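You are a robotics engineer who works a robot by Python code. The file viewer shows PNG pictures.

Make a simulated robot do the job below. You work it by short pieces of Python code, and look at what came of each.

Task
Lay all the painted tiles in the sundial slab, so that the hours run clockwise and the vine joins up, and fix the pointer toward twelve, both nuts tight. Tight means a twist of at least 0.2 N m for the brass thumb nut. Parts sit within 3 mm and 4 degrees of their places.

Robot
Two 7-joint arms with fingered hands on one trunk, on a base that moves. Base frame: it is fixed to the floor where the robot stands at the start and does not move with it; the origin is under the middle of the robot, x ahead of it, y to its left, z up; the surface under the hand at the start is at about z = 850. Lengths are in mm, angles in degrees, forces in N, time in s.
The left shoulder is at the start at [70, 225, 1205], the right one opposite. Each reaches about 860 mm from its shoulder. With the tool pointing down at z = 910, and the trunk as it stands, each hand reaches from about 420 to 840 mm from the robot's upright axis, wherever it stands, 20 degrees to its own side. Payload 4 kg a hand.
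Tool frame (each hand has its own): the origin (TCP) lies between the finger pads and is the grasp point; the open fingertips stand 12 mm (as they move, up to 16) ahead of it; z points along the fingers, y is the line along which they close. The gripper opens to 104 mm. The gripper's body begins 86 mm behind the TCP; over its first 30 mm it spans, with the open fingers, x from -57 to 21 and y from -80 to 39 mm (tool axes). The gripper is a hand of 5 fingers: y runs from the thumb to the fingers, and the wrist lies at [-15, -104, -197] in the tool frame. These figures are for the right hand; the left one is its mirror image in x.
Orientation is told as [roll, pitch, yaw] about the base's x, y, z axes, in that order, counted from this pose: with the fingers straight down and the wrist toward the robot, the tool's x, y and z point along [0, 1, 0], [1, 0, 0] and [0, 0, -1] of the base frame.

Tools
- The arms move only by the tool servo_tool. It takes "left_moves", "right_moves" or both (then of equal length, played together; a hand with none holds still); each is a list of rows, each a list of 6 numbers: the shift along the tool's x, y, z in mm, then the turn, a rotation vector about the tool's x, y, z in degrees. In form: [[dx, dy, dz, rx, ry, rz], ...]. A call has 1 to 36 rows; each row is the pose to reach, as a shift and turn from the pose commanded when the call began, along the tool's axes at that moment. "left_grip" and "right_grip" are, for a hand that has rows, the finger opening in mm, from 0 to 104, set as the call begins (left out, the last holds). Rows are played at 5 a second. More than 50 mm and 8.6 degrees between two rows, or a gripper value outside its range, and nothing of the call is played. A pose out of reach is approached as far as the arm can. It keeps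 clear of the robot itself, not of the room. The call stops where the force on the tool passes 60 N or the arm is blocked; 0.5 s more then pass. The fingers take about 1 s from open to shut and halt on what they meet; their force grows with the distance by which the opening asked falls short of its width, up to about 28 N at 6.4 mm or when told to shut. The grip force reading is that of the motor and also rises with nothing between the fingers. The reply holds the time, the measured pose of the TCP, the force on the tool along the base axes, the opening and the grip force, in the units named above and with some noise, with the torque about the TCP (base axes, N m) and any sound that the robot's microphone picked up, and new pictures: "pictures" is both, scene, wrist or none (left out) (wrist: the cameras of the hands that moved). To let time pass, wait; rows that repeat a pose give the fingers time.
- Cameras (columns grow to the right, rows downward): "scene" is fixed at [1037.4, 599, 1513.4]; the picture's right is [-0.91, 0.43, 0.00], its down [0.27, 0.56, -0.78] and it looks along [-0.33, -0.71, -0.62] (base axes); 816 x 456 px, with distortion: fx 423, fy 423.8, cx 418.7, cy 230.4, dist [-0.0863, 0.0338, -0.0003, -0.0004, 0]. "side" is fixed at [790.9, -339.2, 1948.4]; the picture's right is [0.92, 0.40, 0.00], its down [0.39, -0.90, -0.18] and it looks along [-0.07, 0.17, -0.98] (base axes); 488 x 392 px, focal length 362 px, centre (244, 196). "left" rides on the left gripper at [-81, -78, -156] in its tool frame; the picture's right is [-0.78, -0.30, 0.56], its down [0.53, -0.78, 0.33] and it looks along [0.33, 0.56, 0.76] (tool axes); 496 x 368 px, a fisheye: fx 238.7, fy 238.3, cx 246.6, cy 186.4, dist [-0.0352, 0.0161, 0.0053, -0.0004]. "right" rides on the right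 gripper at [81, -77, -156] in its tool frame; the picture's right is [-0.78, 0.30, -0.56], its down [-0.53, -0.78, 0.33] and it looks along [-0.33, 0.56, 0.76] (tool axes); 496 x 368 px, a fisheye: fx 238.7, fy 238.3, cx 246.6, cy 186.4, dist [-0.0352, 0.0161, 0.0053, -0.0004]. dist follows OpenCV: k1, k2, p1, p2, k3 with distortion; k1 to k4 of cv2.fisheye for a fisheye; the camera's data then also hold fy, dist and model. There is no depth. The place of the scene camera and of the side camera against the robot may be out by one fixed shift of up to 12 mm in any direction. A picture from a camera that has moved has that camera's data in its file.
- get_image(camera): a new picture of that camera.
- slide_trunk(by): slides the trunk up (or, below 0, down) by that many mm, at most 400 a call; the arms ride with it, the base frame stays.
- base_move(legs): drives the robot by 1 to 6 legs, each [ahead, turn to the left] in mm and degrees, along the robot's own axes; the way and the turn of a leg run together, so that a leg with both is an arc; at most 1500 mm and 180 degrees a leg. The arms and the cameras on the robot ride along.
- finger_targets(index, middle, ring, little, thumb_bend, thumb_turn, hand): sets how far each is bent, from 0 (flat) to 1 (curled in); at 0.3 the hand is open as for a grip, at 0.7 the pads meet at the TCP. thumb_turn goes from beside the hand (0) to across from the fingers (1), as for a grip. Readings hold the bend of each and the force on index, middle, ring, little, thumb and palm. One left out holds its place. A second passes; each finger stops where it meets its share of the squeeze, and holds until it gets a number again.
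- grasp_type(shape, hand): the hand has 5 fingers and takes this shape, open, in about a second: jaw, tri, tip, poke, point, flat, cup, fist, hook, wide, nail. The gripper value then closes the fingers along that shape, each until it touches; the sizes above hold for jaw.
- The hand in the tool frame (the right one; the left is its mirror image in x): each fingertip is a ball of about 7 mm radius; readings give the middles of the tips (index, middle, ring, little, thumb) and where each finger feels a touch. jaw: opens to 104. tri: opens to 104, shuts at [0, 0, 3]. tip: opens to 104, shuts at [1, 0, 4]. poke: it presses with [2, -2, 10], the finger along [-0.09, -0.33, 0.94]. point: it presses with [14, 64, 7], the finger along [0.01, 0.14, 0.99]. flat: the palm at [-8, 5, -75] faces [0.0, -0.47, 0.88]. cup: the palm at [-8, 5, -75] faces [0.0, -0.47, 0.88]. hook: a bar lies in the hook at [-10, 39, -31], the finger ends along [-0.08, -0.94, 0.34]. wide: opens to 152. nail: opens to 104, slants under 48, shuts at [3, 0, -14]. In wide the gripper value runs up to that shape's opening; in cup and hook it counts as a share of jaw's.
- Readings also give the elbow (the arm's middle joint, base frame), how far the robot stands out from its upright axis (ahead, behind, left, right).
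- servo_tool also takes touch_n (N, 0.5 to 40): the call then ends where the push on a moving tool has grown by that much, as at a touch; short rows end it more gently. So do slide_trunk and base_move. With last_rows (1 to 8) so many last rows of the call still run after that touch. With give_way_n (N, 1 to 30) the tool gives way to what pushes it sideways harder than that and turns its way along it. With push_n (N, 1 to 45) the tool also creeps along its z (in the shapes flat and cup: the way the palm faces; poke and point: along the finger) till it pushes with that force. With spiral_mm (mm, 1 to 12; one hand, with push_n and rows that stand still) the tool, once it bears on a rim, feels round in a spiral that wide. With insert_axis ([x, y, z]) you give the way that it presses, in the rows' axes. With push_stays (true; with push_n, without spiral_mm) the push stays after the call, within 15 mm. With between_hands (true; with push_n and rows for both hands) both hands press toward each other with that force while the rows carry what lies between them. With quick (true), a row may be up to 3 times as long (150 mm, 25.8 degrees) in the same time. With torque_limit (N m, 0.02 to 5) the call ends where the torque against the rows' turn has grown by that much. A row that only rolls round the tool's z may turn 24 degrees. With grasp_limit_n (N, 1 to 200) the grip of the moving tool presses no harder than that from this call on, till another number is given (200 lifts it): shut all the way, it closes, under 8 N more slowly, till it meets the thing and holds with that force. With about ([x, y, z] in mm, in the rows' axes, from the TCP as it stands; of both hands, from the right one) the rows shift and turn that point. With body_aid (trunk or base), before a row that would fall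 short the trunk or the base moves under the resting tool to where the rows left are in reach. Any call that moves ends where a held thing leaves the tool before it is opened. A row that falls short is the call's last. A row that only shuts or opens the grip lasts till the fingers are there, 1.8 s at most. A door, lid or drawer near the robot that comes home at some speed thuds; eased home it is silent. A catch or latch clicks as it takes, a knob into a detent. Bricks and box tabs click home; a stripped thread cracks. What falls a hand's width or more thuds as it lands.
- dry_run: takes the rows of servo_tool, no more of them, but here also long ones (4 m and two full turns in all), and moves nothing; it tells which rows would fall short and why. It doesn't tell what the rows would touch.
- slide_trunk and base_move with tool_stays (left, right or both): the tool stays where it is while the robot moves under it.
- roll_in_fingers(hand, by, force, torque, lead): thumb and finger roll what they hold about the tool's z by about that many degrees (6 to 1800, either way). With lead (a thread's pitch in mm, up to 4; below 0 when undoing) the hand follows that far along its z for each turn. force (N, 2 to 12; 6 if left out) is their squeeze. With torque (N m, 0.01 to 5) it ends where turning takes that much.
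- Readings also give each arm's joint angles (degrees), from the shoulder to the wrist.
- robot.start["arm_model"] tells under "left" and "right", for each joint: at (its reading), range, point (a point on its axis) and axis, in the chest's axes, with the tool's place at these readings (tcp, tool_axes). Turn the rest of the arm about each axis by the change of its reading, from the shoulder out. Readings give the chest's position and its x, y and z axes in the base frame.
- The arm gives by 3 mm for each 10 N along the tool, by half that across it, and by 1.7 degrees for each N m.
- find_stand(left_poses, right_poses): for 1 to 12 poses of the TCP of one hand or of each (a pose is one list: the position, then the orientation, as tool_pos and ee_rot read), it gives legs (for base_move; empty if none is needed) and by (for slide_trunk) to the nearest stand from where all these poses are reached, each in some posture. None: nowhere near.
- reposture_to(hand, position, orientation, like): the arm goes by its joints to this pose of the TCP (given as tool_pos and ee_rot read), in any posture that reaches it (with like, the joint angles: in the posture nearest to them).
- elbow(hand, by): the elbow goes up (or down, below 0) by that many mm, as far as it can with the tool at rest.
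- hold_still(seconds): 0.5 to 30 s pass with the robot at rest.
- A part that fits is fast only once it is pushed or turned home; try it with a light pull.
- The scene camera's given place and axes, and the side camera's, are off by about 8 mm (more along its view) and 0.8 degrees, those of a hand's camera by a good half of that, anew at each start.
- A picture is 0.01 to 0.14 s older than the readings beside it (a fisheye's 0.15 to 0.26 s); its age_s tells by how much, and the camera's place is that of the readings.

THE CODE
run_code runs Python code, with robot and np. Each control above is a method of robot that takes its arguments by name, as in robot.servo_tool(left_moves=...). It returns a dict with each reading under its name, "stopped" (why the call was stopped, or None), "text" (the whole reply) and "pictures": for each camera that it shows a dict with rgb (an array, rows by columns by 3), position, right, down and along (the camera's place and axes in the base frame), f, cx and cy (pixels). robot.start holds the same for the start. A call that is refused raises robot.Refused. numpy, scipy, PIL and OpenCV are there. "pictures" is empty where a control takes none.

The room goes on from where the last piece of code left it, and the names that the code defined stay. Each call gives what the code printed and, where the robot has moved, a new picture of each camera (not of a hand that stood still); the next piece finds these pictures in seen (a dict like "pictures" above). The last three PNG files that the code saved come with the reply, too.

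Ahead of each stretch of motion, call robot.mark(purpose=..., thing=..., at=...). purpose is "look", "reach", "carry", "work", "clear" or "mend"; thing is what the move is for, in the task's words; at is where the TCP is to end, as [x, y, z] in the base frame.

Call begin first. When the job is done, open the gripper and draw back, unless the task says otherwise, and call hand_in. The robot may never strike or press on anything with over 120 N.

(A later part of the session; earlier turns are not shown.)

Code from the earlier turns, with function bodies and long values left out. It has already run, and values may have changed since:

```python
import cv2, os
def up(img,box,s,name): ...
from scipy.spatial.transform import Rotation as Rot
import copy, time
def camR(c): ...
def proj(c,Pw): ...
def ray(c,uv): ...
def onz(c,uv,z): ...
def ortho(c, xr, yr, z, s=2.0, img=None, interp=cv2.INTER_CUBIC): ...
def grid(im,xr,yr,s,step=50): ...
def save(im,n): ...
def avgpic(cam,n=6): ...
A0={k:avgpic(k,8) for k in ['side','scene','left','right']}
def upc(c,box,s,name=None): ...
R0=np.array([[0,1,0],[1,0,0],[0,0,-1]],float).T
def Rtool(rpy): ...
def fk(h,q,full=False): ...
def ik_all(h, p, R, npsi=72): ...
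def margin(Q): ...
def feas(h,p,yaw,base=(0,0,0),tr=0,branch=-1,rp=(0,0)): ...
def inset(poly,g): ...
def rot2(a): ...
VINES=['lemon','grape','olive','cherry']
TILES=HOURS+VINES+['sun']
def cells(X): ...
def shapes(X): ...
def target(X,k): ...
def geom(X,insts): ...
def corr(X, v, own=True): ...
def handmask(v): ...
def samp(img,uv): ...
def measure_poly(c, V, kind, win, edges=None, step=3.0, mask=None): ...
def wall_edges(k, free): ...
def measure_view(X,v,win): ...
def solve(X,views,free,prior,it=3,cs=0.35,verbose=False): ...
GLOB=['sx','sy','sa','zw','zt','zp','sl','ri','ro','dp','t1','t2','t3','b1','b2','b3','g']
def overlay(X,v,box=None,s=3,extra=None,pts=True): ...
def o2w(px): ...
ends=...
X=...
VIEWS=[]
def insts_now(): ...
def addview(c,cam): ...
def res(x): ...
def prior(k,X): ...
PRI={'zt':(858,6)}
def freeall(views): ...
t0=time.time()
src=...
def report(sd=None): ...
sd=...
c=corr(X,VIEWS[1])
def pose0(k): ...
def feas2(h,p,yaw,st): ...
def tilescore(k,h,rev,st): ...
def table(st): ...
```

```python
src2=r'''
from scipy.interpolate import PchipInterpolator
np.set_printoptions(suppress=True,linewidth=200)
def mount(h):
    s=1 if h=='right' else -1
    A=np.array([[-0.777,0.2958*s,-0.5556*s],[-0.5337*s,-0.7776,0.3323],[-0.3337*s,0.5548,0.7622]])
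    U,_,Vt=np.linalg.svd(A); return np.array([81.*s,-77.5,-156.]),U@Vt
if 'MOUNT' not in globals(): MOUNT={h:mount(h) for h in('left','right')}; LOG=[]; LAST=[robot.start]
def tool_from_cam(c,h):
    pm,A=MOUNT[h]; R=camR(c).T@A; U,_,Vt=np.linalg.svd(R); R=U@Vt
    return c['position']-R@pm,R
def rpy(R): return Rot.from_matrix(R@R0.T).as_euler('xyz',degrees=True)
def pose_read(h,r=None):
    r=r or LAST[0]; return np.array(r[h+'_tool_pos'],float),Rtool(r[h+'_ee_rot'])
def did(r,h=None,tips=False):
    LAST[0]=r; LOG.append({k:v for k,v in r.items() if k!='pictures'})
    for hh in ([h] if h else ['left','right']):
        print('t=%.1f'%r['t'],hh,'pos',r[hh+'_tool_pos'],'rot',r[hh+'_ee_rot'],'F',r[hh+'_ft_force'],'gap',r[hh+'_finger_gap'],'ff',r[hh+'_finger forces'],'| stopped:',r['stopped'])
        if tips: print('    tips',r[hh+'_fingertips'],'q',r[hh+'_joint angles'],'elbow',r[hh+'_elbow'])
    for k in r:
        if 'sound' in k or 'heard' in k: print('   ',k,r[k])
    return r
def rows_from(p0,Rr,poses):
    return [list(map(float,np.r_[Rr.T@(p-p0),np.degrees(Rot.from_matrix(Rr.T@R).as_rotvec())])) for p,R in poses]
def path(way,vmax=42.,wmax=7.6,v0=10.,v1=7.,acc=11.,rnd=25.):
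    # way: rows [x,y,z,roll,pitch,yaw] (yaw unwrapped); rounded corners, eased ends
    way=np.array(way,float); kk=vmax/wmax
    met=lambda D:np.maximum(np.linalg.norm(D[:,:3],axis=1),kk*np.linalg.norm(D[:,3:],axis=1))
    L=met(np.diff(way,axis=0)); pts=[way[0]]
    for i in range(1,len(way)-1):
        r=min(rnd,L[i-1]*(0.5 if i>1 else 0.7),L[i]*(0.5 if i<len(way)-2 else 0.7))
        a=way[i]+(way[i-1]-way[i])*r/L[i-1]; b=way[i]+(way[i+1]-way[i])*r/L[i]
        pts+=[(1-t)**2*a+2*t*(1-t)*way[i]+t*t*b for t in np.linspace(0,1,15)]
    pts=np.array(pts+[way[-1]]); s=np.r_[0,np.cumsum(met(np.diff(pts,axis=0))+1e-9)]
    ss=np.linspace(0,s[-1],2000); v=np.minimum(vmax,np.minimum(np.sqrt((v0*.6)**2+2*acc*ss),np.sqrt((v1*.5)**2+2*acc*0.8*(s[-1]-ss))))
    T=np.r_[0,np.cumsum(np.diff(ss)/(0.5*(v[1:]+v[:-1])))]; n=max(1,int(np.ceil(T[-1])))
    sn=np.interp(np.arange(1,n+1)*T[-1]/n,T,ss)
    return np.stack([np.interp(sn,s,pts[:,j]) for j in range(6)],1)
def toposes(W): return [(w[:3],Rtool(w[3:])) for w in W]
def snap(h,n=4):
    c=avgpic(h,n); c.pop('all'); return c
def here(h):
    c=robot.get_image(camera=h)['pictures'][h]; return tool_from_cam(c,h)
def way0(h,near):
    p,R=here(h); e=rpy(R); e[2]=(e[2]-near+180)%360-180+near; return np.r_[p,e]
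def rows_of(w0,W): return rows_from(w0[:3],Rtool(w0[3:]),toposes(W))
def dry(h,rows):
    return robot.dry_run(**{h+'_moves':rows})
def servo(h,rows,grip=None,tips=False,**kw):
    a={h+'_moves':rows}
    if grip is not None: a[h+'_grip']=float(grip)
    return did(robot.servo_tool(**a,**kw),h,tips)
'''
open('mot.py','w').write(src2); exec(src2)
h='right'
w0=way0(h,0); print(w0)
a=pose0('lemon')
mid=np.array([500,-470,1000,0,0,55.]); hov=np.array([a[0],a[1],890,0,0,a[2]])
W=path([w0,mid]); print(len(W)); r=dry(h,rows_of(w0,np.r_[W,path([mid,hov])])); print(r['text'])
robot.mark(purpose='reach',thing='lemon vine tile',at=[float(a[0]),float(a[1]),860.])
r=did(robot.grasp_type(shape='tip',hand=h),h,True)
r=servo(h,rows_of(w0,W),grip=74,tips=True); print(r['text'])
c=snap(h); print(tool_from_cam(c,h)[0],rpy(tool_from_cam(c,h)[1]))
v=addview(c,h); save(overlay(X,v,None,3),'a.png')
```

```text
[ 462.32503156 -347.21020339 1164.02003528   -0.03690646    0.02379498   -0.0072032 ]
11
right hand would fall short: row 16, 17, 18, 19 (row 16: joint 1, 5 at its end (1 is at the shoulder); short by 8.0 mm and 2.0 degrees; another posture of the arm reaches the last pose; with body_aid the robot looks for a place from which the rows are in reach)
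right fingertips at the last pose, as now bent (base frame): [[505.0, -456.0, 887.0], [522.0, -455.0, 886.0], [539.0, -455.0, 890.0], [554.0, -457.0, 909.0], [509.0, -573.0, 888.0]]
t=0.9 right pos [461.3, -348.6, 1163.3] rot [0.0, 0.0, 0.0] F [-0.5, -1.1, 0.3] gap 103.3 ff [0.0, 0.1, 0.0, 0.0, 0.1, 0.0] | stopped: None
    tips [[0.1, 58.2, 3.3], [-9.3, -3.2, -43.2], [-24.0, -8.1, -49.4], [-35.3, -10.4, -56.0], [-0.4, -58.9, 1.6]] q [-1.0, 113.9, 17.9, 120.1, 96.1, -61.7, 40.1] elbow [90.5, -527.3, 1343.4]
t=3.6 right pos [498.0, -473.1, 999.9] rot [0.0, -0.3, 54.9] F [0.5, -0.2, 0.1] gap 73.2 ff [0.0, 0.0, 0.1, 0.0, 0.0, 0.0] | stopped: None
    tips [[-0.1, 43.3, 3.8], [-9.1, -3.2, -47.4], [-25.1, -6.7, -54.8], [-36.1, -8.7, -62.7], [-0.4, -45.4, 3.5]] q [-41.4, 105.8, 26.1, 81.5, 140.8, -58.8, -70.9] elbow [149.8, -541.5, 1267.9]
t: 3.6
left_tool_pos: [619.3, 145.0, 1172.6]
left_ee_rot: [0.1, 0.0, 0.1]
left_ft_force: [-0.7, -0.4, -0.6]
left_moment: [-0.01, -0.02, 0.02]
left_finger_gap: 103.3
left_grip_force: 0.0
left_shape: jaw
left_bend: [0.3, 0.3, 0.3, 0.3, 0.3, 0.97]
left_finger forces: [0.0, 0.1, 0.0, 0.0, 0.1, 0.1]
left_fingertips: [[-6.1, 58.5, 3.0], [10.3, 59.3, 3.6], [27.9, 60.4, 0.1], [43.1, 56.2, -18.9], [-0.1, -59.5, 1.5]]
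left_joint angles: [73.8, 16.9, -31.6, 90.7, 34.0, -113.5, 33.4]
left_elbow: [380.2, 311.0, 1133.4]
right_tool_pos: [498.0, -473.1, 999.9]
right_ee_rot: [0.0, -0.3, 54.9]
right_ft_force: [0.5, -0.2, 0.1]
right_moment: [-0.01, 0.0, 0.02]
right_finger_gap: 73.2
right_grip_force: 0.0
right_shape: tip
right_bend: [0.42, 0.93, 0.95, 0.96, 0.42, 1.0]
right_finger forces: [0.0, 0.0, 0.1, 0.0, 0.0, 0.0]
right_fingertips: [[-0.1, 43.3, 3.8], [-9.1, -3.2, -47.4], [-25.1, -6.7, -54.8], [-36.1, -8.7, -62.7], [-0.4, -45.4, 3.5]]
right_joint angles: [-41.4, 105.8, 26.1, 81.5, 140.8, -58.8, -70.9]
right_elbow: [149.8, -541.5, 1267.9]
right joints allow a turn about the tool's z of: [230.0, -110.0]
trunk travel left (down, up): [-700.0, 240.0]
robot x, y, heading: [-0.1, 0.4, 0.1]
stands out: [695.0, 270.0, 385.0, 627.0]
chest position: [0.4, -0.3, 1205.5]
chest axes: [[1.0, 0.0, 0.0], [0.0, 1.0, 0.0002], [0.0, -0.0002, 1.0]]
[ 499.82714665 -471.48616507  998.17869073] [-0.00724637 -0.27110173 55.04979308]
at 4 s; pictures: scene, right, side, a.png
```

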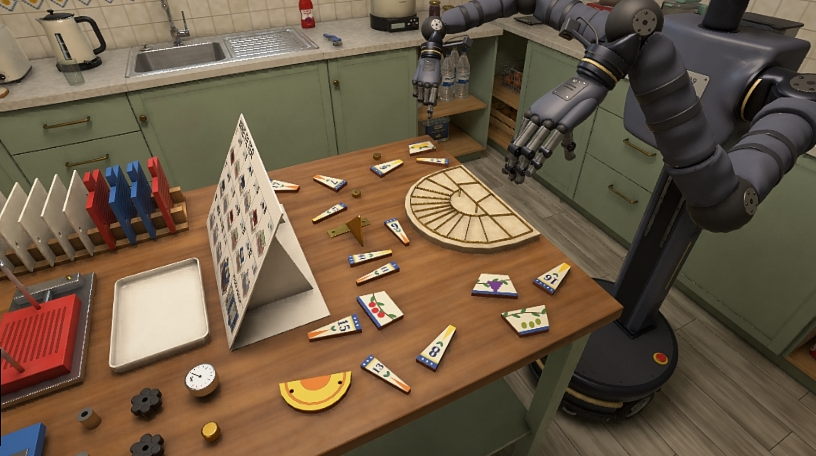

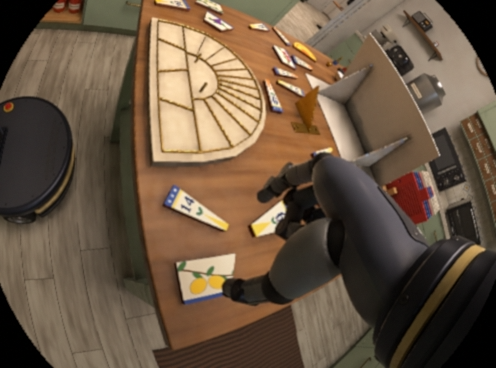

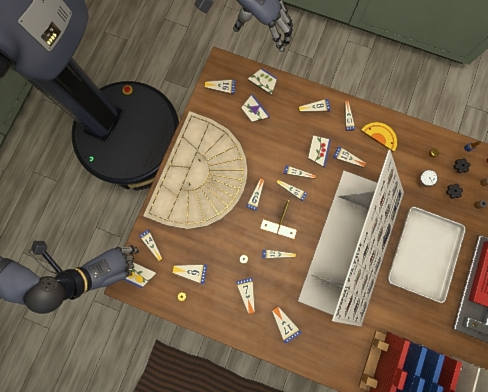

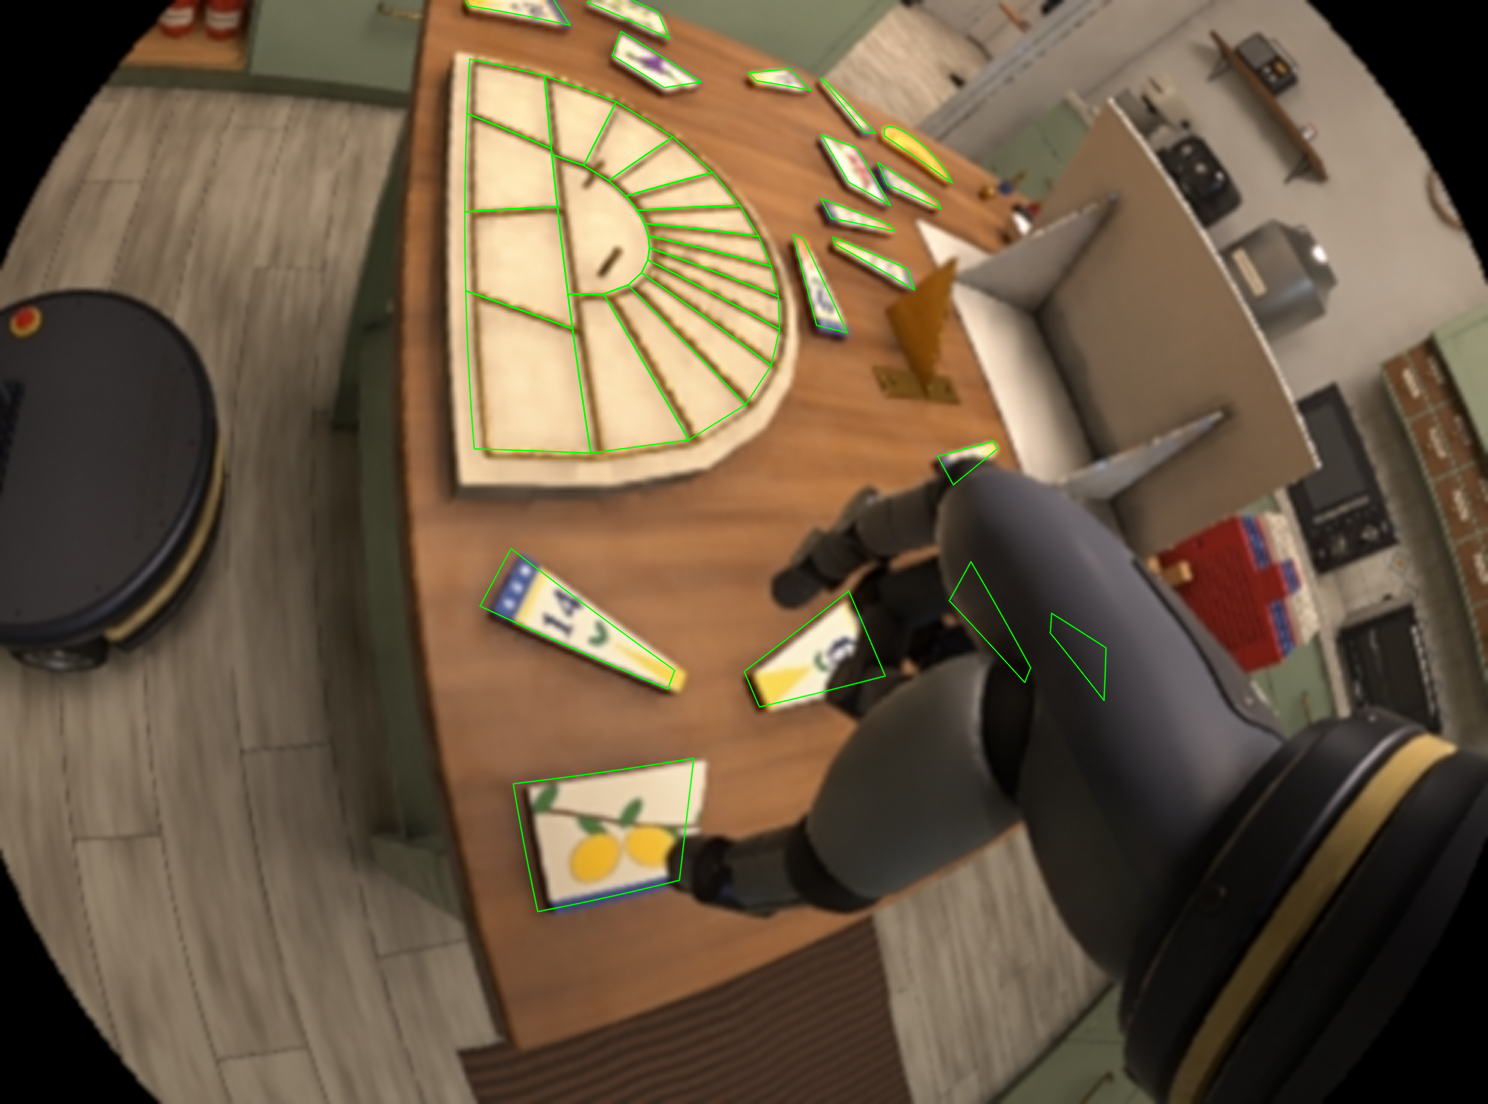

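```python
for hh in ['left','right']:
    for i in range(2):
        c=robot.get_image(camera=hh)['pictures'][hh]; p,R=tool_from_cam(c,hh); print(hh,c['position'],p.round(2),rpy(R).round(2),c['age_s'])
print(tool_from_cam(A0['left'],'left')[0], seen['right']['position'])
for L in [robot.start]+LOG:
    for hh in ['left','right']:
        p,R=fk(hh,L[hh+'_joint angles']); print(hh,(p+L['chest position']).round(1),L[hh+'_tool_pos'],rpy(R).round(2),L[hh+'_ee_rot'])
def swivel(h,p,yaw,st=(0,0,0,0),rp=(0,0)):
    Rb=Rot.from_euler('z',st[2],degrees=True).as_matrix()
    Q,E=ik_all(h,Rb.T@(np.array(p,float)-[st[0],st[1],1205+st[3]]),Rb.T@Rtool([rp[0],rp[1],yaw]),36); m=margin(Q)
    for q,e,mm in zip(Q,E,m):
        if mm>-5: print('   ',q.round(),(e+[0,0,1205+st[3]]).round(),round(mm))
print('lemon'); swivel('right',(511,-513,855),89.5)
print('now'); swivel('right',(498,-473,1000),55)
def fitview(v,wins=((6,3),(4,2),(2.5,1),(2,.5))):
    # pull a new view onto the model by its own pose only
    f=['v%d_%d'%(v['id'],i) for i in range(6)]
    for win,cs in wins:
        measure_view(X,v,win); solve(X,[v],f,lambda k,X:((0,5.) if int(k[-1])<3 else (0,0.5)),3,cs)
    return np.round([X[k] for k in f],2),v['rms']
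print(fitview(v))
def ba(views=None,n=2):
    views=views or VIEWS
    for i in range(n):
        for u in views: measure_view(X,u,1.5)
        sd=solve(X,views,freeall(views),prior,3,0.3)
    return sd
sd=ba(n=3); report(sd); print([u['rms'] for u in VIEWS]); print([np.round([X['v%d_%d'%(u['id'],i)] for i in range(6)],2) for u in VIEWS if u['cam'] in('left','right')])
save(overlay(X,v,(120,0,370,330),4),'a.png')
```

```text
[ 360. -369. 1136.] 9
    [  75.   22.   98.   37.  -64. -109. -148.] [ 357. -366. 1123.] 6
    [  71.   22.   90.   37.  -54. -112. -147.] [ 354. -365. 1109.] 3
    [  68.   22.   81.   37.  -44. -115. -144.] [ 348. -366. 1096.] 0
    [  65.   22.   73.   37.  -33. -117. -142.] [ 342. -369. 1084.] -2
    [  62.   24.   65.   37.  -22. -118. -138.] [ 334. -374. 1073.] -3
    [  59.   25.   56.   37.  -11. -119. -135.] [ 325. -380. 1064.] -4
    [  56.   27.   48.   37.    0. -119. -131.] [ 316. -388. 1056.] -4
    [  54.   29.   40.   37.   12. -119. -127.] [ 307. -397. 1051.] -4
    [  52.   32.   31.   37.   23. -118. -124.] [ 297. -407. 1048.] -3
    [  50.   34.   22.   37.   34. -116. -121.] [ 288. -418. 1048.] -1
    [  49.   37.   13.   37.   44. -114. -118.] [ 279. -428. 1049.] 1
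    [  48.   40.    4.   37.   55. -112. -116.] [ 271. -439. 1053.] 3
    [  48.   43.   -5.   37.   65. -109. -114.] [ 264. -450. 1060.] 6
    [  49.   46.  -15.   37.   75. -106. -113.] [ 258. -460. 1068.] 9
    [  51.   49.  -26.   37.   84. -103. -112.] [ 254. -469. 1078.] 12
    [  53.   52.  -37.   37.   94. -100. -112.] [ 251. -476. 1090.] 15
    [  57.   54.  -50.   37.  103.  -97. -113.] [ 250. -483. 1102.] 18
    [  61.   56.  -63.   37.  112.  -93. -114.] [ 251. -487. 1116.] 22
    [  66.   57.  -77.   37.  122.  -91. -115.] [ 253. -490. 1130.] 24
    [  72.   57.  -91.   37.  131.  -88. -117.] [ 257. -491. 1143.] 27
    [  77.   57. -105.   37.  141.  -86. -119.] [ 262. -490. 1156.] 23
    [  82.   55. -119.   37.  151.  -84. -122.] [ 268. -487. 1168.] 13
    [  87.   54. -132.   37.  160.  -83. -125.] [ 276. -482. 1179.] 4
    [ 91.  31. 148.  37.  59.  91.  32.] [ 346. -406. 1192.] -1
    [ 89.  29. 140.  37.  68.  94.  31.] [ 352. -396. 1184.] 7
    [ 86.  27. 131.  37.  78.  97.  30.] [ 356. -387. 1174.] 16
    [ 84.  25. 123.  37.  87. 100.  30.] [ 359. -379. 1162.] 15
    [ 81.  23. 115.  37.  96. 103.  30.] [ 360. -373. 1150.] 12
    [ 78.  22. 106.  37. 106. 106.  30.] [ 360. -369. 1136.] 9
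    [ 75.  22.  98.  37. 116. 109.  32.] [ 357. -366. 1123.] 6
    [ 71.  22.  90.  37. 126. 112.  33.] [ 354. -365. 1109.] 3
    [ 68.  22.  81.  37. 136. 115.  36.] [ 348. -366. 1096.] 0
    [ 65.  22.  73.  37. 147. 117.  38.] [ 342. -369. 1084.] -2
    [ 62.  24.  65.  37. 158. 118.  42.] [ 334. -374. 1073.] -3
    [  54.   29.   40.   37. -168.  119.   53.] [ 307. -397. 1051.] -4
    [  52.   32.   31.   37. -157.  118.   56.] [ 297. -407. 1048.] -3
    [  50.   34.   22.   37. -146.  116.   59.] [ 288. -418. 1048.] -1
    [  49.   37.   13.   37. -136.  114.   62.] [ 279. -428. 1049.] 1
    [  48.   40.    4.   37. -125.  112.   64.] [ 271. -439. 1053.] 3
    [  48.   43.   -5.   37. -115.  109.   66.] [ 264. -450. 1060.] 6
    [  49.   46.  -15.   37. -105.  106.   67.] [ 258. -460. 1068.] 9
    [ 51.  49. -26.  37. -96. 103.  68.] [ 254. -469. 1078.] 12
    [ 53.  52. -37.  37. -86. 100.  68.] [ 251. -476. 1090.] 15
    [ 57.  54. -50.  37. -77.  97.  67.] [ 250. -483. 1102.] 18
    [ 61.  56. -63.  37. -68.  93.  66.] [ 251. -487. 1116.] 22
    [ 66.  57. -77.  37. -58.  91.  65.] [ 253. -490. 1130.] 24
    [ 72.  57. -91.  37. -49.  88.  63.] [ 257. -491. 1143.] 27
    [  77.   57. -105.   37.  -39.   86.   61.] [ 262. -490. 1156.] 29
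    [  82.   55. -119.   37.  -29.   84.   58.] [ 268. -487. 1168.] 28
    [  87.   54. -132.   37.  -20.   83.   55.] [ 276. -482. 1179.] 15
    [  90.   51. -144.   37.  -10.   82.   52.] [ 285. -476. 1189.] 3
now
    [ 128.   21.  138.   81. -117.  -72. -133.] [ 317. -355. 1381.] 9
    [ 124.   16.  132.   81. -109.  -78. -135.] [ 338. -333. 1367.] 15
    [ 118.   12.  126.   81. -102.  -84. -137.] [ 356. -312. 1347.] 21
    [ 113.    9.  119.   81.  -94.  -91. -138.] [ 371. -294. 1323.] 24
    [ 107.    6.  112.   81.  -87.  -98. -138.] [ 383. -280. 1295.] 17
    [ 101.    4.  105.   81.  -79. -104. -137.] [ 392. -270. 1264.] 11
    [  95.    3.   97.   81.  -71. -111. -136.] [ 397. -263. 1232.] 4
    [  89.    3.   90.   81.  -62. -117. -133.] [ 398. -261. 1198.] -2
    [  38.   37.   24.   81.   58. -120.  -61.] [ 243. -430. 1011.] -5
    [  35.   43.   18.   81.   67. -114.  -58.] [ 221. -454. 1021.] 1
    [  33.   49.   12.   81.   75. -107.  -56.] [ 201. -477. 1035.] 8
    [  31.   55.    5.   81.   83. -101.  -54.] [ 183. -497. 1055.] 14
    [ 31.  61.  -2.  81.  91. -94. -54.] [ 168. -515. 1079.] 21
    [ 33.  68. -12.  81.  98. -87. -54.] [ 156. -529. 1107.] 28
    [ 39.  74. -25.  81. 106. -81. -56.] [ 147. -540. 1138.] 34
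    [ 55.  79. -49.  81. 113. -75. -58.] [ 142. -546. 1170.] 40
    [ 89.  81. -91.  81. 122. -69. -61.] [ 140. -548. 1204.] 42
    [ 123.   79. -132.   81.  131.  -63.  -66.] [ 143. -546. 1237.] 15
    [ 136.   31.  150.   81. -136.  -61. -124.] [ 274. -404. 1394.] -3
    [ 133.   26.  144.   81. -126.  -66. -129.] [ 296. -379. 1390.] 3
    [128.  21. 138.  81.  63.  72.  47.] [ 317. -355. 1381.] 9
    [124.  16. 132.  81.  71.  78.  45.] [ 338. -333. 1367.] 15
    [118.  12. 126.  81.  78.  84.  43.] [ 356. -312. 1347.] 21
    [113.   9. 119.  81.  86.  91.  42.] [ 371. -294. 1323.] 24
    [107.   6. 112.  81.  93.  98.  42.] [ 383. -280. 1295.] 17
    [101.   4. 105.  81. 101. 104.  43.] [ 392. -270. 1264.] 11
    [ 95.   3.  97.  81. 109. 111.  44.] [ 397. -263. 1232.] 4
    [ 89.   3.  90.  81. 118. 117.  47.] [ 398. -261. 1198.] -2
    [  38.   37.   24.   81. -122.  120.  119.] [ 243. -430. 1011.] -5
    [  35.   43.   18.   81. -113.  114.  122.] [ 221. -454. 1021.] 1
    [  33.   49.   12.   81. -105.  107.  124.] [ 201. -477. 1035.] 8
    [ 31.  55.   5.  81. -97. 101. 126.] [ 183. -497. 1055.] 14
    [ 31.  61.  -2.  81. -89.  94. 126.] [ 168. -515. 1079.] 21
    [ 33.  68. -12.  81. -82.  87. 126.] [ 156. -529. 1107.] 28
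    [ 39.  74. -25.  81. -74.  81. 124.] [ 147. -540. 1138.] 34
    [ 55.  79. -49.  81. -67.  75. 122.] [ 142. -546. 1170.] 40
    [ 89.  81. -91.  81. -58.  69. 119.] [ 140. -548. 1204.] 46
    [ 123.   79. -132.   81.  -49.   63.  114.] [ 143. -546. 1237.] 15
    [136.  31. 150.  81.  44.  61.  56.] [ 274. -404. 1394.] -3
    [133.  26. 144.  81.  54.  66.  51.] [ 296. -379. 1390.] 3
    [-57. 101.  48.  81. 131. -63. -66.] [ 143. -546. 1237.] 9
    [-41. 106.  25.  81. 141. -59. -71.] [ 150. -539. 1270.] 23
    [-35. 112.  12.  81. 152. -55. -78.] [ 160. -529. 1300.] 12
    [-33. 119.   2.  81. 164. -52. -86.] [ 173. -514. 1327.] 0
    [ -37.  137.  -18.   81. -158.  -54. -111.] [ 229. -453. 1383.] 6
    [ -40.  143.  -24.   81. -146.  -57. -118.] [ 251. -429. 1392.] 4
    [ -44.  149.  -30.   81. -136.  -61. -124.] [ 274. -404. 1394.] -2
    [-57. 101.  48.  81. -49.  63. 114.] [ 143. -546. 1237.] 9
    [-41. 106.  25.  81. -39.  59. 109.] [ 150. -539. 1270.] 25
    [-35. 112.  12.  81. -28.  55. 102.] [ 160. -529. 1300.] 31
    [-33. 119.   2.  81. -16.  52.  94.] [ 173. -514. 1327.] 28
    [-33. 125.  -5.  81.  -3.  51.  86.] [ 190. -497. 1351.] 22
    [-35. 131. -12.  81.  10.  52.  77.] [ 209. -476. 1370.] 16
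    [-37. 137. -18.  81.  22.  54.  69.] [ 229. -453. 1383.] 10
    [-40. 143. -24.  81.  34.  57.  62.] [ 251. -429. 1392.] 4
    [-44. 149. -30.  81.  44.  61.  56.] [ 274. -404. 1394.] -2
(array([-8.59, -2.16, -2.55, -0.07,  0.52,  0.23]), (543, 0.23))
sx=527.72 sy=-162.28 sa=1.91 zw=869.13 zt=857.98 zp=876.00 sl=0.68 ri=63.61 ro=166.12 dp=60.52 t1=70.41 t2=9.95 t3=-88.67 b1=92.72 b2=-8.37 b3=-70.55 g=2.18
left [ 0.36 -4.28  2.07 -0.74 -0.2   0.01  0.31] [1.77 1.59 1.77 0.12 0.1  0.13]
right [-5.17 -4.23 -3.92  0.22 -0.04 -0.28  0.39] [1.43 1.28 1.65 0.1  0.08 0.13]
side [ 5.93  6.   -3.24 -0.55 -0.29  0.41  0.23] [2.71 3.15 3.   0.15 0.13 0.16]
scene [-7.07  5.99 11.64 -0.55  0.12 -0.31  0.22] [3.07 2.38 3.46 0.05 0.13 0.11]
[(586, 0.13), (609, 0.19), (521, 0.14), (639, 0.1), (541, 0.12)]
[array([ 0.01, -0.12,  0.06, -0.02, -0.01,  0.  ]), array([ 0.09, -0.08, -0.1 ,  0.02, -0.04, -0.08]), array([-0.23, -0.04, -0.01, -0.02,  0.03,  0.08])]
at 4 s; pictures: a.png
```

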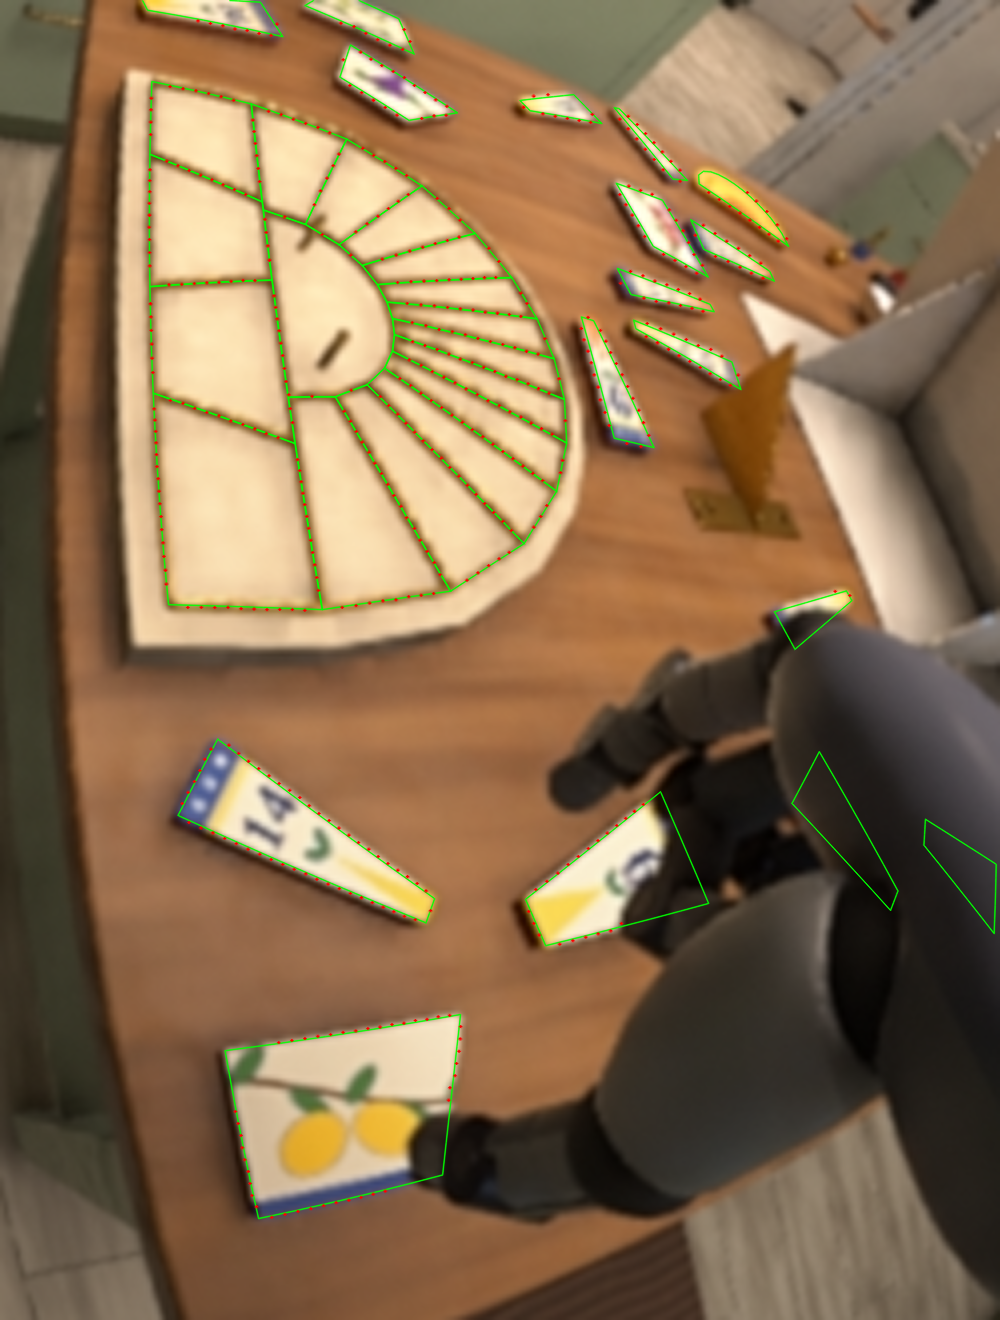

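```python
for hh in ['left','right']:
    for i in range(2):
        c=robot.get_image(camera=hh)['pictures'][hh]; p,R=tool_from_cam(c,hh); print(hh,c['position'],p.round(2),rpy(R).round(2),c['age_s'])
print(tool_from_cam(A0['left'],'left')[0], seen['right']['position'], VIEWS[-1]['position'])
for L in [robot.start]+LOG:
    for hh in ['left','right']:
        p,R=fk(hh,L[hh+'_joint angles']); print(hh,(p+[0,0,1205]).round(1),L[hh+'_tool_pos'],rpy(R).round(2),L[hh+'_ee_rot'])
def swivel(h,p,yaw,st=(0,0,0,0),rp=(0,0),lo=5):
    Rb=Rot.from_euler('z',st[2],degrees=True).as_matrix()
    Q,E=ik_all(h,Rb.T@(np.array(p,float)-[st[0],st[1],1205+st[3]]),Rb.T@Rtool([rp[0],rp[1],yaw]),24); m=margin(Q)
    for q,e,mm in zip(Q,E,m):
        if mm>lo and q[5]<0: print('   ',q.round(),(e+[0,0,1205+st[3]]).round(),round(mm))
for nm,p,y in [('lemon hi',(511,-505,940),80),('v1',(490,-40,880),2),('6',(652,-443,855),14),('c6',(542,-51,870),81),('14',(517,-418,855),147),('c14',(627,-214,870),-26)]:
    print(nm); swivel('right',p,y)
```

```text
left [ 540.    64.4 1326.5] [ 617.55  145.35 1170.5 ] [-0.02 -0.02  0.  ] 0.191
left [ 540.    64.4 1326.5] [ 617.55  145.35 1170.5 ] [-0.02 -0.02  0.  ] 0.191
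right [ 388.6 -489.2 1153.8] [ 499.83 -471.49  998.18] [-0.01 -0.27 55.05] 0.166
right [ 388.6 -489.2 1153.8] [ 499.83 -471.49  998.18] [-0.01 -0.27 55.05] 0.166
[ 617.46856218  145.49875161 1170.58153908] [ 388.6 -489.2 1153.8] [ 388.6 -489.2 1153.8]
left [ 618.3  145.2 1171.6] [619.3, 145.1, 1172.7] [ 0.04  0.09 -0.04] [0.1, 0.0, 0.0]
right [ 460.7 -348.  1163.8] [461.5, -348.6, 1163.3] [ 0.03  0.08 -0.03] [0.0, 0.0, 0.0]
left [ 618.3  145.2 1171.6] [619.2, 145.1, 1172.7] [ 0.04  0.09 -0.04] [0.1, -0.1, 0.0]
right [ 460.5 -348.3 1164.3] [461.3, -348.6, 1163.3] [-0.02  0.06 -0.07] [0.0, 0.0, 0.0]
left [ 618.8  145.2 1171.4] [619.3, 145.0, 1172.6] [-0.02  0.08 -0.02] [0.1, 0.0, 0.1]
right [ 497.7 -471.3 1000.1] [498.0, -473.1, 999.9] [ 0.09 -0.38 54.98] [0.0, -0.3, 54.9]
lemon hi
    [ 104.   23.  131.   55. -109.  -94. -147.] [ 363. -367. 1264.] 16
    [  98.   19.  119.   55.  -96. -101. -148.] [ 375. -349. 1238.] 14
    [  92.   16.  108.   55.  -83. -108. -148.] [ 381. -336. 1208.] 7
    [  46.   52.  -11.   55.   82. -108.  -91.] [ 231. -483. 1076.] 7
    [  50.   58.  -27.   55.   96. -101.  -91.] [ 219. -501. 1102.] 14
    [ 58.  64. -48.  55. 109. -94. -92.] [ 212. -514. 1132.] 21
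    [ 72.  67. -74.  55. 122. -88. -95.] [ 211. -521. 1165.] 27
    [  89.   67. -104.   55.  135.  -83. -100.] [ 216. -521. 1198.] 29
    [ 103.   64. -130.   55.  150.  -78. -105.] [ 227. -515. 1229.] 14
v1
    [  9. -17. -20. 115. -23. -92.   9.] [ 140. -122.  899.] 6
    [ 15.  -6. -28. 115. -14. -96.  21.] [ 169. -182.  893.] 17
    [ 21.   5. -37. 115.  -5. -98.  34.] [ 203. -240.  903.] 17
    [ 29.  14. -47. 115.   5. -98.  47.] [ 240. -290.  929.] 17
    [ 39.  21. -58. 115.  14. -96.  60.] [ 277. -329.  969.] 19
    [ 52.  26. -72. 115.  22. -92.  72.] [ 312. -355. 1021.] 23
    [ 65.  29. -87. 115.  30. -87.  84.] [ 342. -366. 1080.] 28
    [  79.   28. -102.  115.   36.  -80.   95.] [ 365. -361. 1143.] 29
    [  92.   24. -116.  115.   41.  -71.  105.] [ 379. -341. 1206.] 29
    [ 103.   17. -129.  115.   44.  -63.  116.] [ 385. -307. 1264.] 18
    [ 112.    8. -140.  115.   46.  -53.  126.] [ 380. -261. 1313.] 7
6
    [ 95.   6. 133.  62. -73. -52. -99.] [ 397. -274. 1219.] 14
    [ 89.   1. 120.  62. -62. -59. -95.] [ 399. -251. 1188.] 24
    [ 82.  -2. 107.  62. -51. -66. -90.] [ 396. -235. 1153.] 21
    [ 75.  -3.  94.  62. -41. -72. -84.] [ 388. -228. 1116.] 20
    [ 67.  -3.  81.  62. -30. -76. -78.] [ 376. -230. 1080.] 20
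    [ 60.  -0.  67.  62. -19. -80. -70.] [ 360. -241. 1047.] 23
    [ 54.   3.  54.  62.  -7. -81. -63.] [ 341. -260. 1019.] 26
    [ 48.   8.  42.  62.   4. -82. -55.] [ 321. -285.  998.] 31
    [ 43.  14.  30.  62.  16. -80. -47.] [ 301. -316.  987.] 35
    [ 40.  21.  18.  62.  27. -77. -39.] [ 282. -349.  984.] 38
    [ 39.  28.   5.  62.  38. -73. -32.] [ 266. -383.  991.] 42
    [ 39.  36.  -8.  62.  49. -68. -26.] [ 254. -416. 1008.] 47
    [ 41.  43. -22.  62.  59. -61. -21.] [ 247. -445. 1032.] 54
    [ 47.  49. -39.  62.  70. -54. -17.] [ 244. -467. 1063.] 60
    [ 56.  54. -60.  62.  81. -46. -14.] [ 247. -483. 1098.] 60
    [ 69.  57. -83.  62.  93. -39. -14.] [ 255. -490. 1135.] 60
    [  82.   56. -107.   62.  108.  -31.  -16.] [ 267. -488. 1171.] 40
    [  93.   52. -129.   62.  128.  -24.  -25.] [ 283. -477. 1204.] 18
c6
    [  32.  -17.    8.   86.   19. -109.  -72.] [ 255. -129.  948.] 6
    [  32.   -7.   -4.   86.   32. -105.  -62.] [ 259. -181.  938.] 10
    [ 33.   2. -15.  86.  45. -98. -54.] [ 268. -233.  940.] 17
    [ 37.  12. -26.  86.  56. -90. -47.] [ 279. -283.  956.] 25
    [ 43.  20. -39.  86.  66. -81. -42.] [ 294. -326.  984.] 34
    [ 50.  27. -54.  86.  76. -71. -38.] [ 310. -359. 1022.] 44
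    [ 60.  31. -70.  86.  86. -61. -37.] [ 326. -381. 1067.] 54
    [ 72.  33. -87.  86.  97. -50. -37.] [ 342. -390. 1117.] 56
    [  84.   32. -105.   86.  110.  -40.  -40.] [ 356. -386. 1168.] 42
    [  94.   28. -122.   86.  128.  -31.  -49.] [ 368. -368. 1216.] 25
    [ 103.   22. -137.   86.  154.  -24.  -67.] [ 376. -337. 1259.] 10
14
    [  73.   43.  -86.   42.  107. -107. -148.] [ 314. -436. 1131.] 8
    [  80.   43. -105.   42.  120. -102. -150.] [ 321. -434. 1155.] 13
    [  86.   40. -123.   42.  133.  -98. -153.] [ 330. -427. 1176.] 17
    [  91.   37. -140.   42.  147.  -94. -158.] [ 341. -414. 1195.] 7
c14
    [ 30. -15.   8.  91. -30. -82.  15.] [ 247. -142.  938.] 8
    [ 29.  -5.  -3.  91. -20. -87.  25.] [ 249. -197.  929.] 18
    [ 31.   6. -14.  91. -10. -90.  35.] [ 255. -252.  933.] 25
    [ 34.  15. -25.  91.   0. -91.  46.] [ 266. -304.  951.] 24
    [ 40.  24. -38.  91.  10. -90.  57.] [ 279. -349.  981.] 25
    [ 48.  31. -53.  91.  20. -87.  68.] [ 295. -383. 1021.] 28
    [ 59.  36. -70.  91.  30. -82.  78.] [ 311. -406. 1069.] 33
    [ 72.  38. -88.  91.  38. -76.  87.] [ 328. -414. 1122.] 39
    [  85.   37. -107.   91.   46.  -69.   95.] [ 343. -408. 1175.] 40
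    [  96.   32. -124.   91.   53.  -60.  103.] [ 357. -388. 1225.] 23
    [ 105.   26. -140.   91.   59.  -51.  111.] [ 367. -356. 1269.] 7
at 4 s; pictures: none, as the robot has not moved
```

```python
q0=np.array(LAST[0]['right_joint angles']); q1=np.array([58,64,-48,55,109,-94,-92.])
print([ (fk('right',q0+(q1-q0)*t)[0]+[0,0,1205]).round().tolist() for t in np.linspace(0,1,7)])
def toolcam(h):
    # calibrated camera in the tool frame
    pm,A=MOUNT[h]; c=dict(A0[h]); c['position']=pm; c['right'],c['down'],c['along']=A; c['cam']=h
    return corr(X,c,False)
def ball_outline(c,p,r=7.):
    d=p-c['position']; d/=np.linalg.norm(d); u=np.cross(d,[1,0,0.]); u/=np.linalg.norm(u); w=np.cross(d,u)
    t=np.linspace(0,2*np.pi,24,endpoint=False); return p+r*(np.cos(t)[:,None]*u+np.sin(t)[:,None]*w)
def drawpolys(img,c,polys,box,s,col=(0,255,0)):
    im=np.clip(upc(img,box,s),0,255).astype(np.uint8).copy()
    for V in polys:
        t=np.linspace(0,1,4)[:-1,None,None]; Pw=(V*(1-t)+np.roll(V,-1,0)*t).transpose(1,0,2).reshape(-1,3)
        cv2.polylines(im,[(((proj(c,Pw)-box[:2])+0.5)*s*16-8).astype(np.int32)],True,col,1,cv2.LINE_AA,4)
    return im
tc=toolcam('right'); T=np.array(LAST[0]['right_fingertips'])
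g=(VIEWS[-1]['rgb']/255)**0.6*255
save(drawpolys(g,tc,[ball_outline(tc,T[0]),ball_outline(tc,T[4])],(200,150,330,320),7),'a.png')
g=(A0['right']['rgb']/255)**0.6*255; T=np.array(robot.start['right_fingertips'])
save(drawpolys(g,tc,[ball_outline(tc,t) for t in T],(200,150,330,320),7),'b.png')
```

```text
[[498.0, -471.0, 1000.0], [467.0, -541.0, 1004.0], [441.0, -578.0, 986.0], [432.0, -584.0, 957.0], [444.0, -566.0, 933.0], [474.0, -536.0, 925.0], [512.0, -505.0, 942.0]]
at 4 s; pictures: a.png, b.png
```

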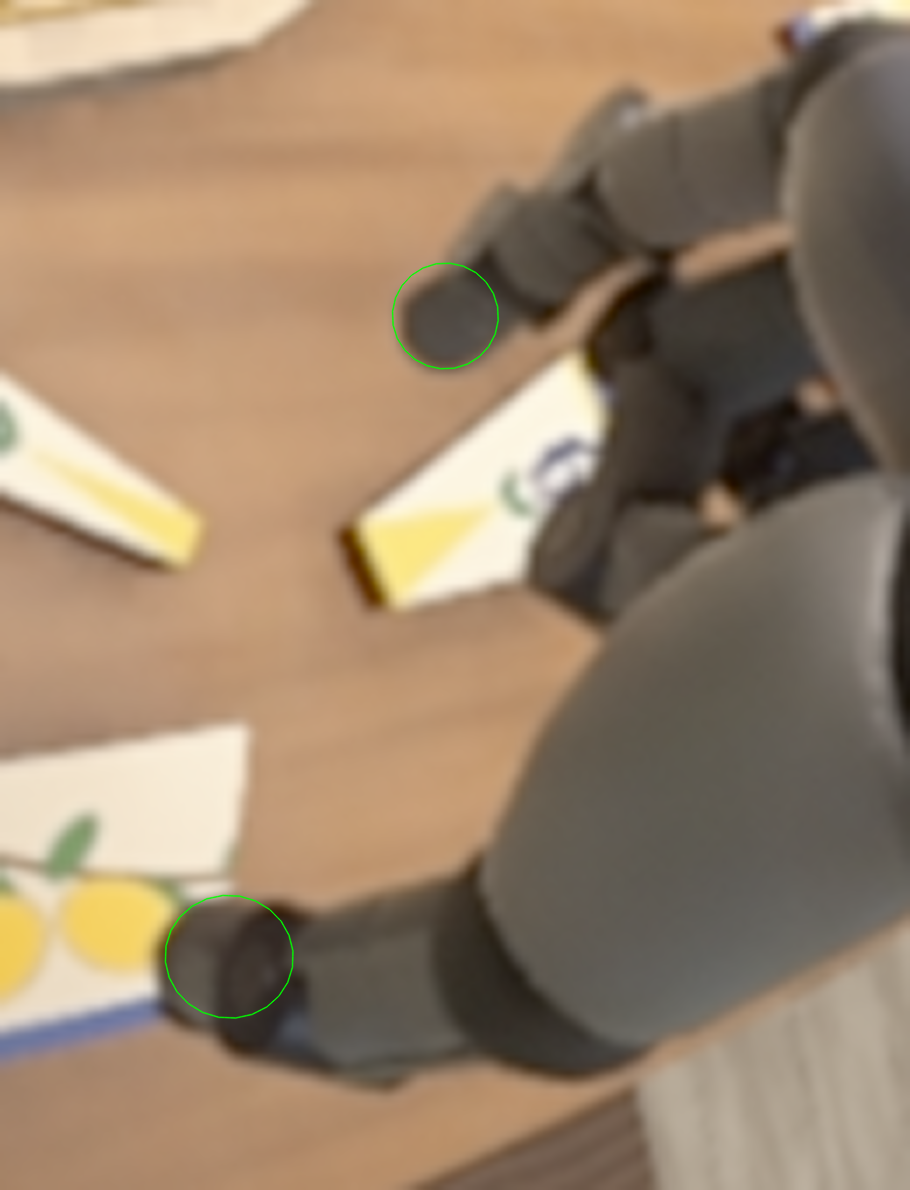

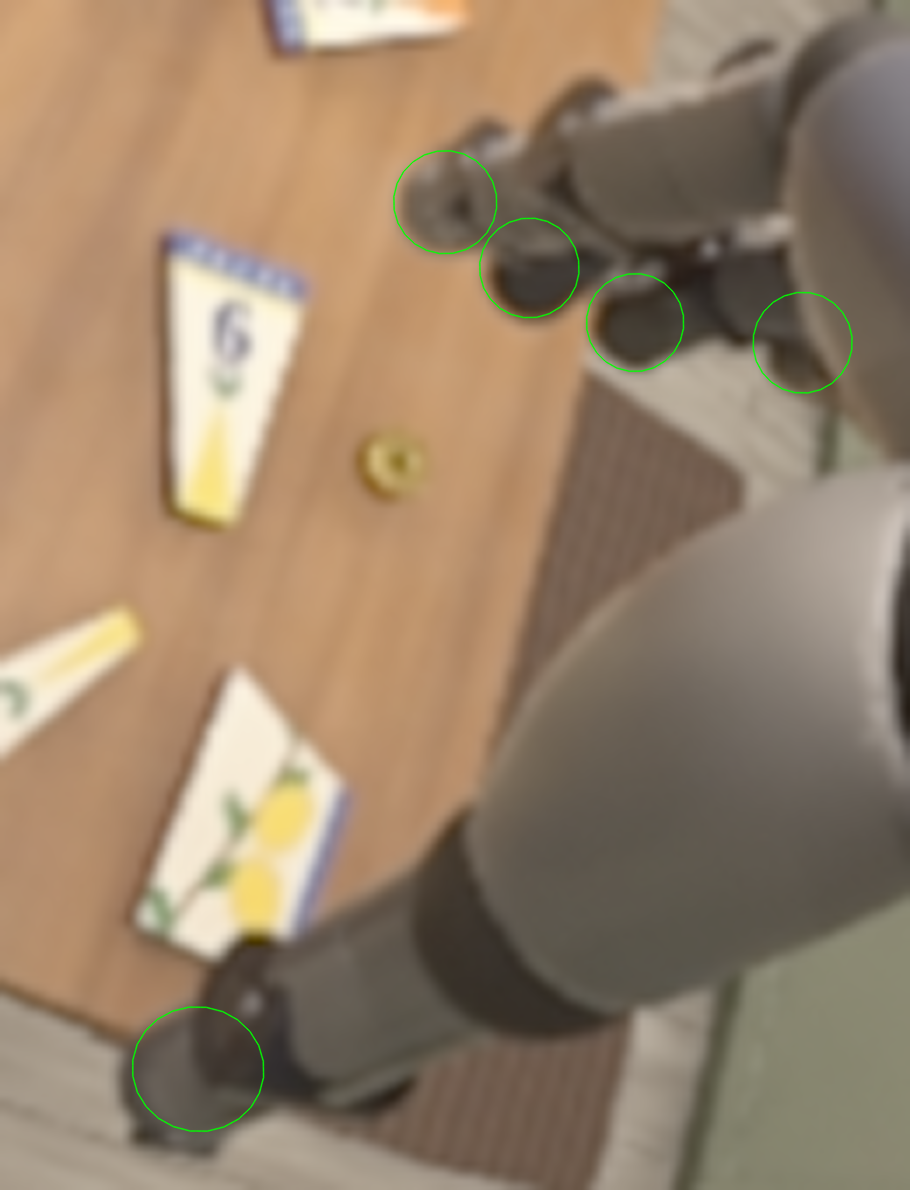

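```python
def prior(k,X):
    for cam in ('left','right'):
        if k.startswith(cam): return (0,0.3) if k[-1]=='b' else ((0,4.) if int(k[-1])<3 else (0,0.4))
    for cam in ('side','scene'):
        if k.startswith(cam): return (0,0.3) if k[-1]=='b' else ((0,9.) if int(k[-1])<3 else (0,0.6))
    if k[0]=='v' and '_' in k: return (0,0.9) if int(k[-1])<3 else (0,0.06)
    if k in PRI: return PRI[k]
    return X[k],20.
def look(h,n=4,fit=True):
    c=snap(h,n); v=addview(c,h); v['read']=LOG[-1]
    if fit: print('view',v['id'],*fitview(v))
    return v
def three(h,v=None):
    L=LOG[-1]; pc,Rc=here(h); pf,Rf=fk(h,L[h+'_joint angles']); Rch=np.array(L['chest axes']).T
    print('   read',L[h+'_tool_pos'],'cam',pc.round(1),'fk',(Rch@pf+L['chest position']).round(1))
r=did(robot.reposture_to(hand='right',position=[511,-505,942],orientation=[0,0,80],like=[58,64,-48,55,109,-94,-92]),'right',True)
three('right')
v=look('right'); sd=ba(); report(sd)
a=pose0('lemon'); print(a)
w0=way0('right',80); W=path([w0,[a[0],a[1],882,0,0,a[2]]]); rows=rows_of(w0,W); print(dry('right',rows)['text'])
```

```text
t=7.4 right pos [511.6, -506.2, 942.2] rot [0.0, 0.3, 80.1] F [-0.1, 0.5, -0.4] gap 73.2 ff [0.0, 0.0, 0.0, 0.0, 0.1, 0.0] | stopped: None
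    tips [[-0.1, 43.3, 3.8], [-9.1, -3.2, -47.4], [-25.1, -6.7, -54.8], [-36.1, -8.7, -62.7], [-0.4, -45.4, 3.5]] q [57.7, 63.5, -47.1, 54.7, 107.8, -94.9, -92.1] elbow [212.7, -515.3, 1131.9]
   read [511.6, -506.2, 942.2] cam [ 511.  -504.8  940.7] fk [ 511.4 -504.9  942. ]
view 5 [-1.43  1.75  0.66  0.05  0.26  0.3 ] (495, 0.15)
sx=526.89 sy=-162.54 sa=1.94 zw=870.02 zt=858.77 zp=876.00 sl=0.68 ri=63.53 ro=165.99 dp=60.42 t1=70.37 t2=9.90 t3=-88.59 b1=92.42 b2=-8.40 b3=-70.57 g=2.18
left [ 0.77 -4.1   1.09 -0.79 -0.21 -0.01  0.32] [2.19 1.95 2.21 0.14 0.11 0.16]
right [-5.84 -3.77 -4.56  0.24  0.07 -0.22  0.42] [1.75 1.49 2.   0.11 0.08 0.14]
side [ 5.2   5.36 -2.98 -0.56 -0.3   0.37  0.23] [2.76 3.21 3.48 0.15 0.13 0.18]
scene [-6.    5.01 12.47 -0.55  0.1  -0.34  0.22] [3.6  2.71 3.92 0.05 0.15 0.12]
[ 516.33687651 -509.97090481   89.62235046]
every row is in reach
right fingertips at the last pose, as now bent (base frame): [[517.0, -467.0, 879.0], [525.0, -513.0, 930.0], [541.0, -517.0, 938.0], [552.0, -519.0, 945.0], [516.0, -555.0, 880.0]]
at 7 s; pictures: scene, right, side
```

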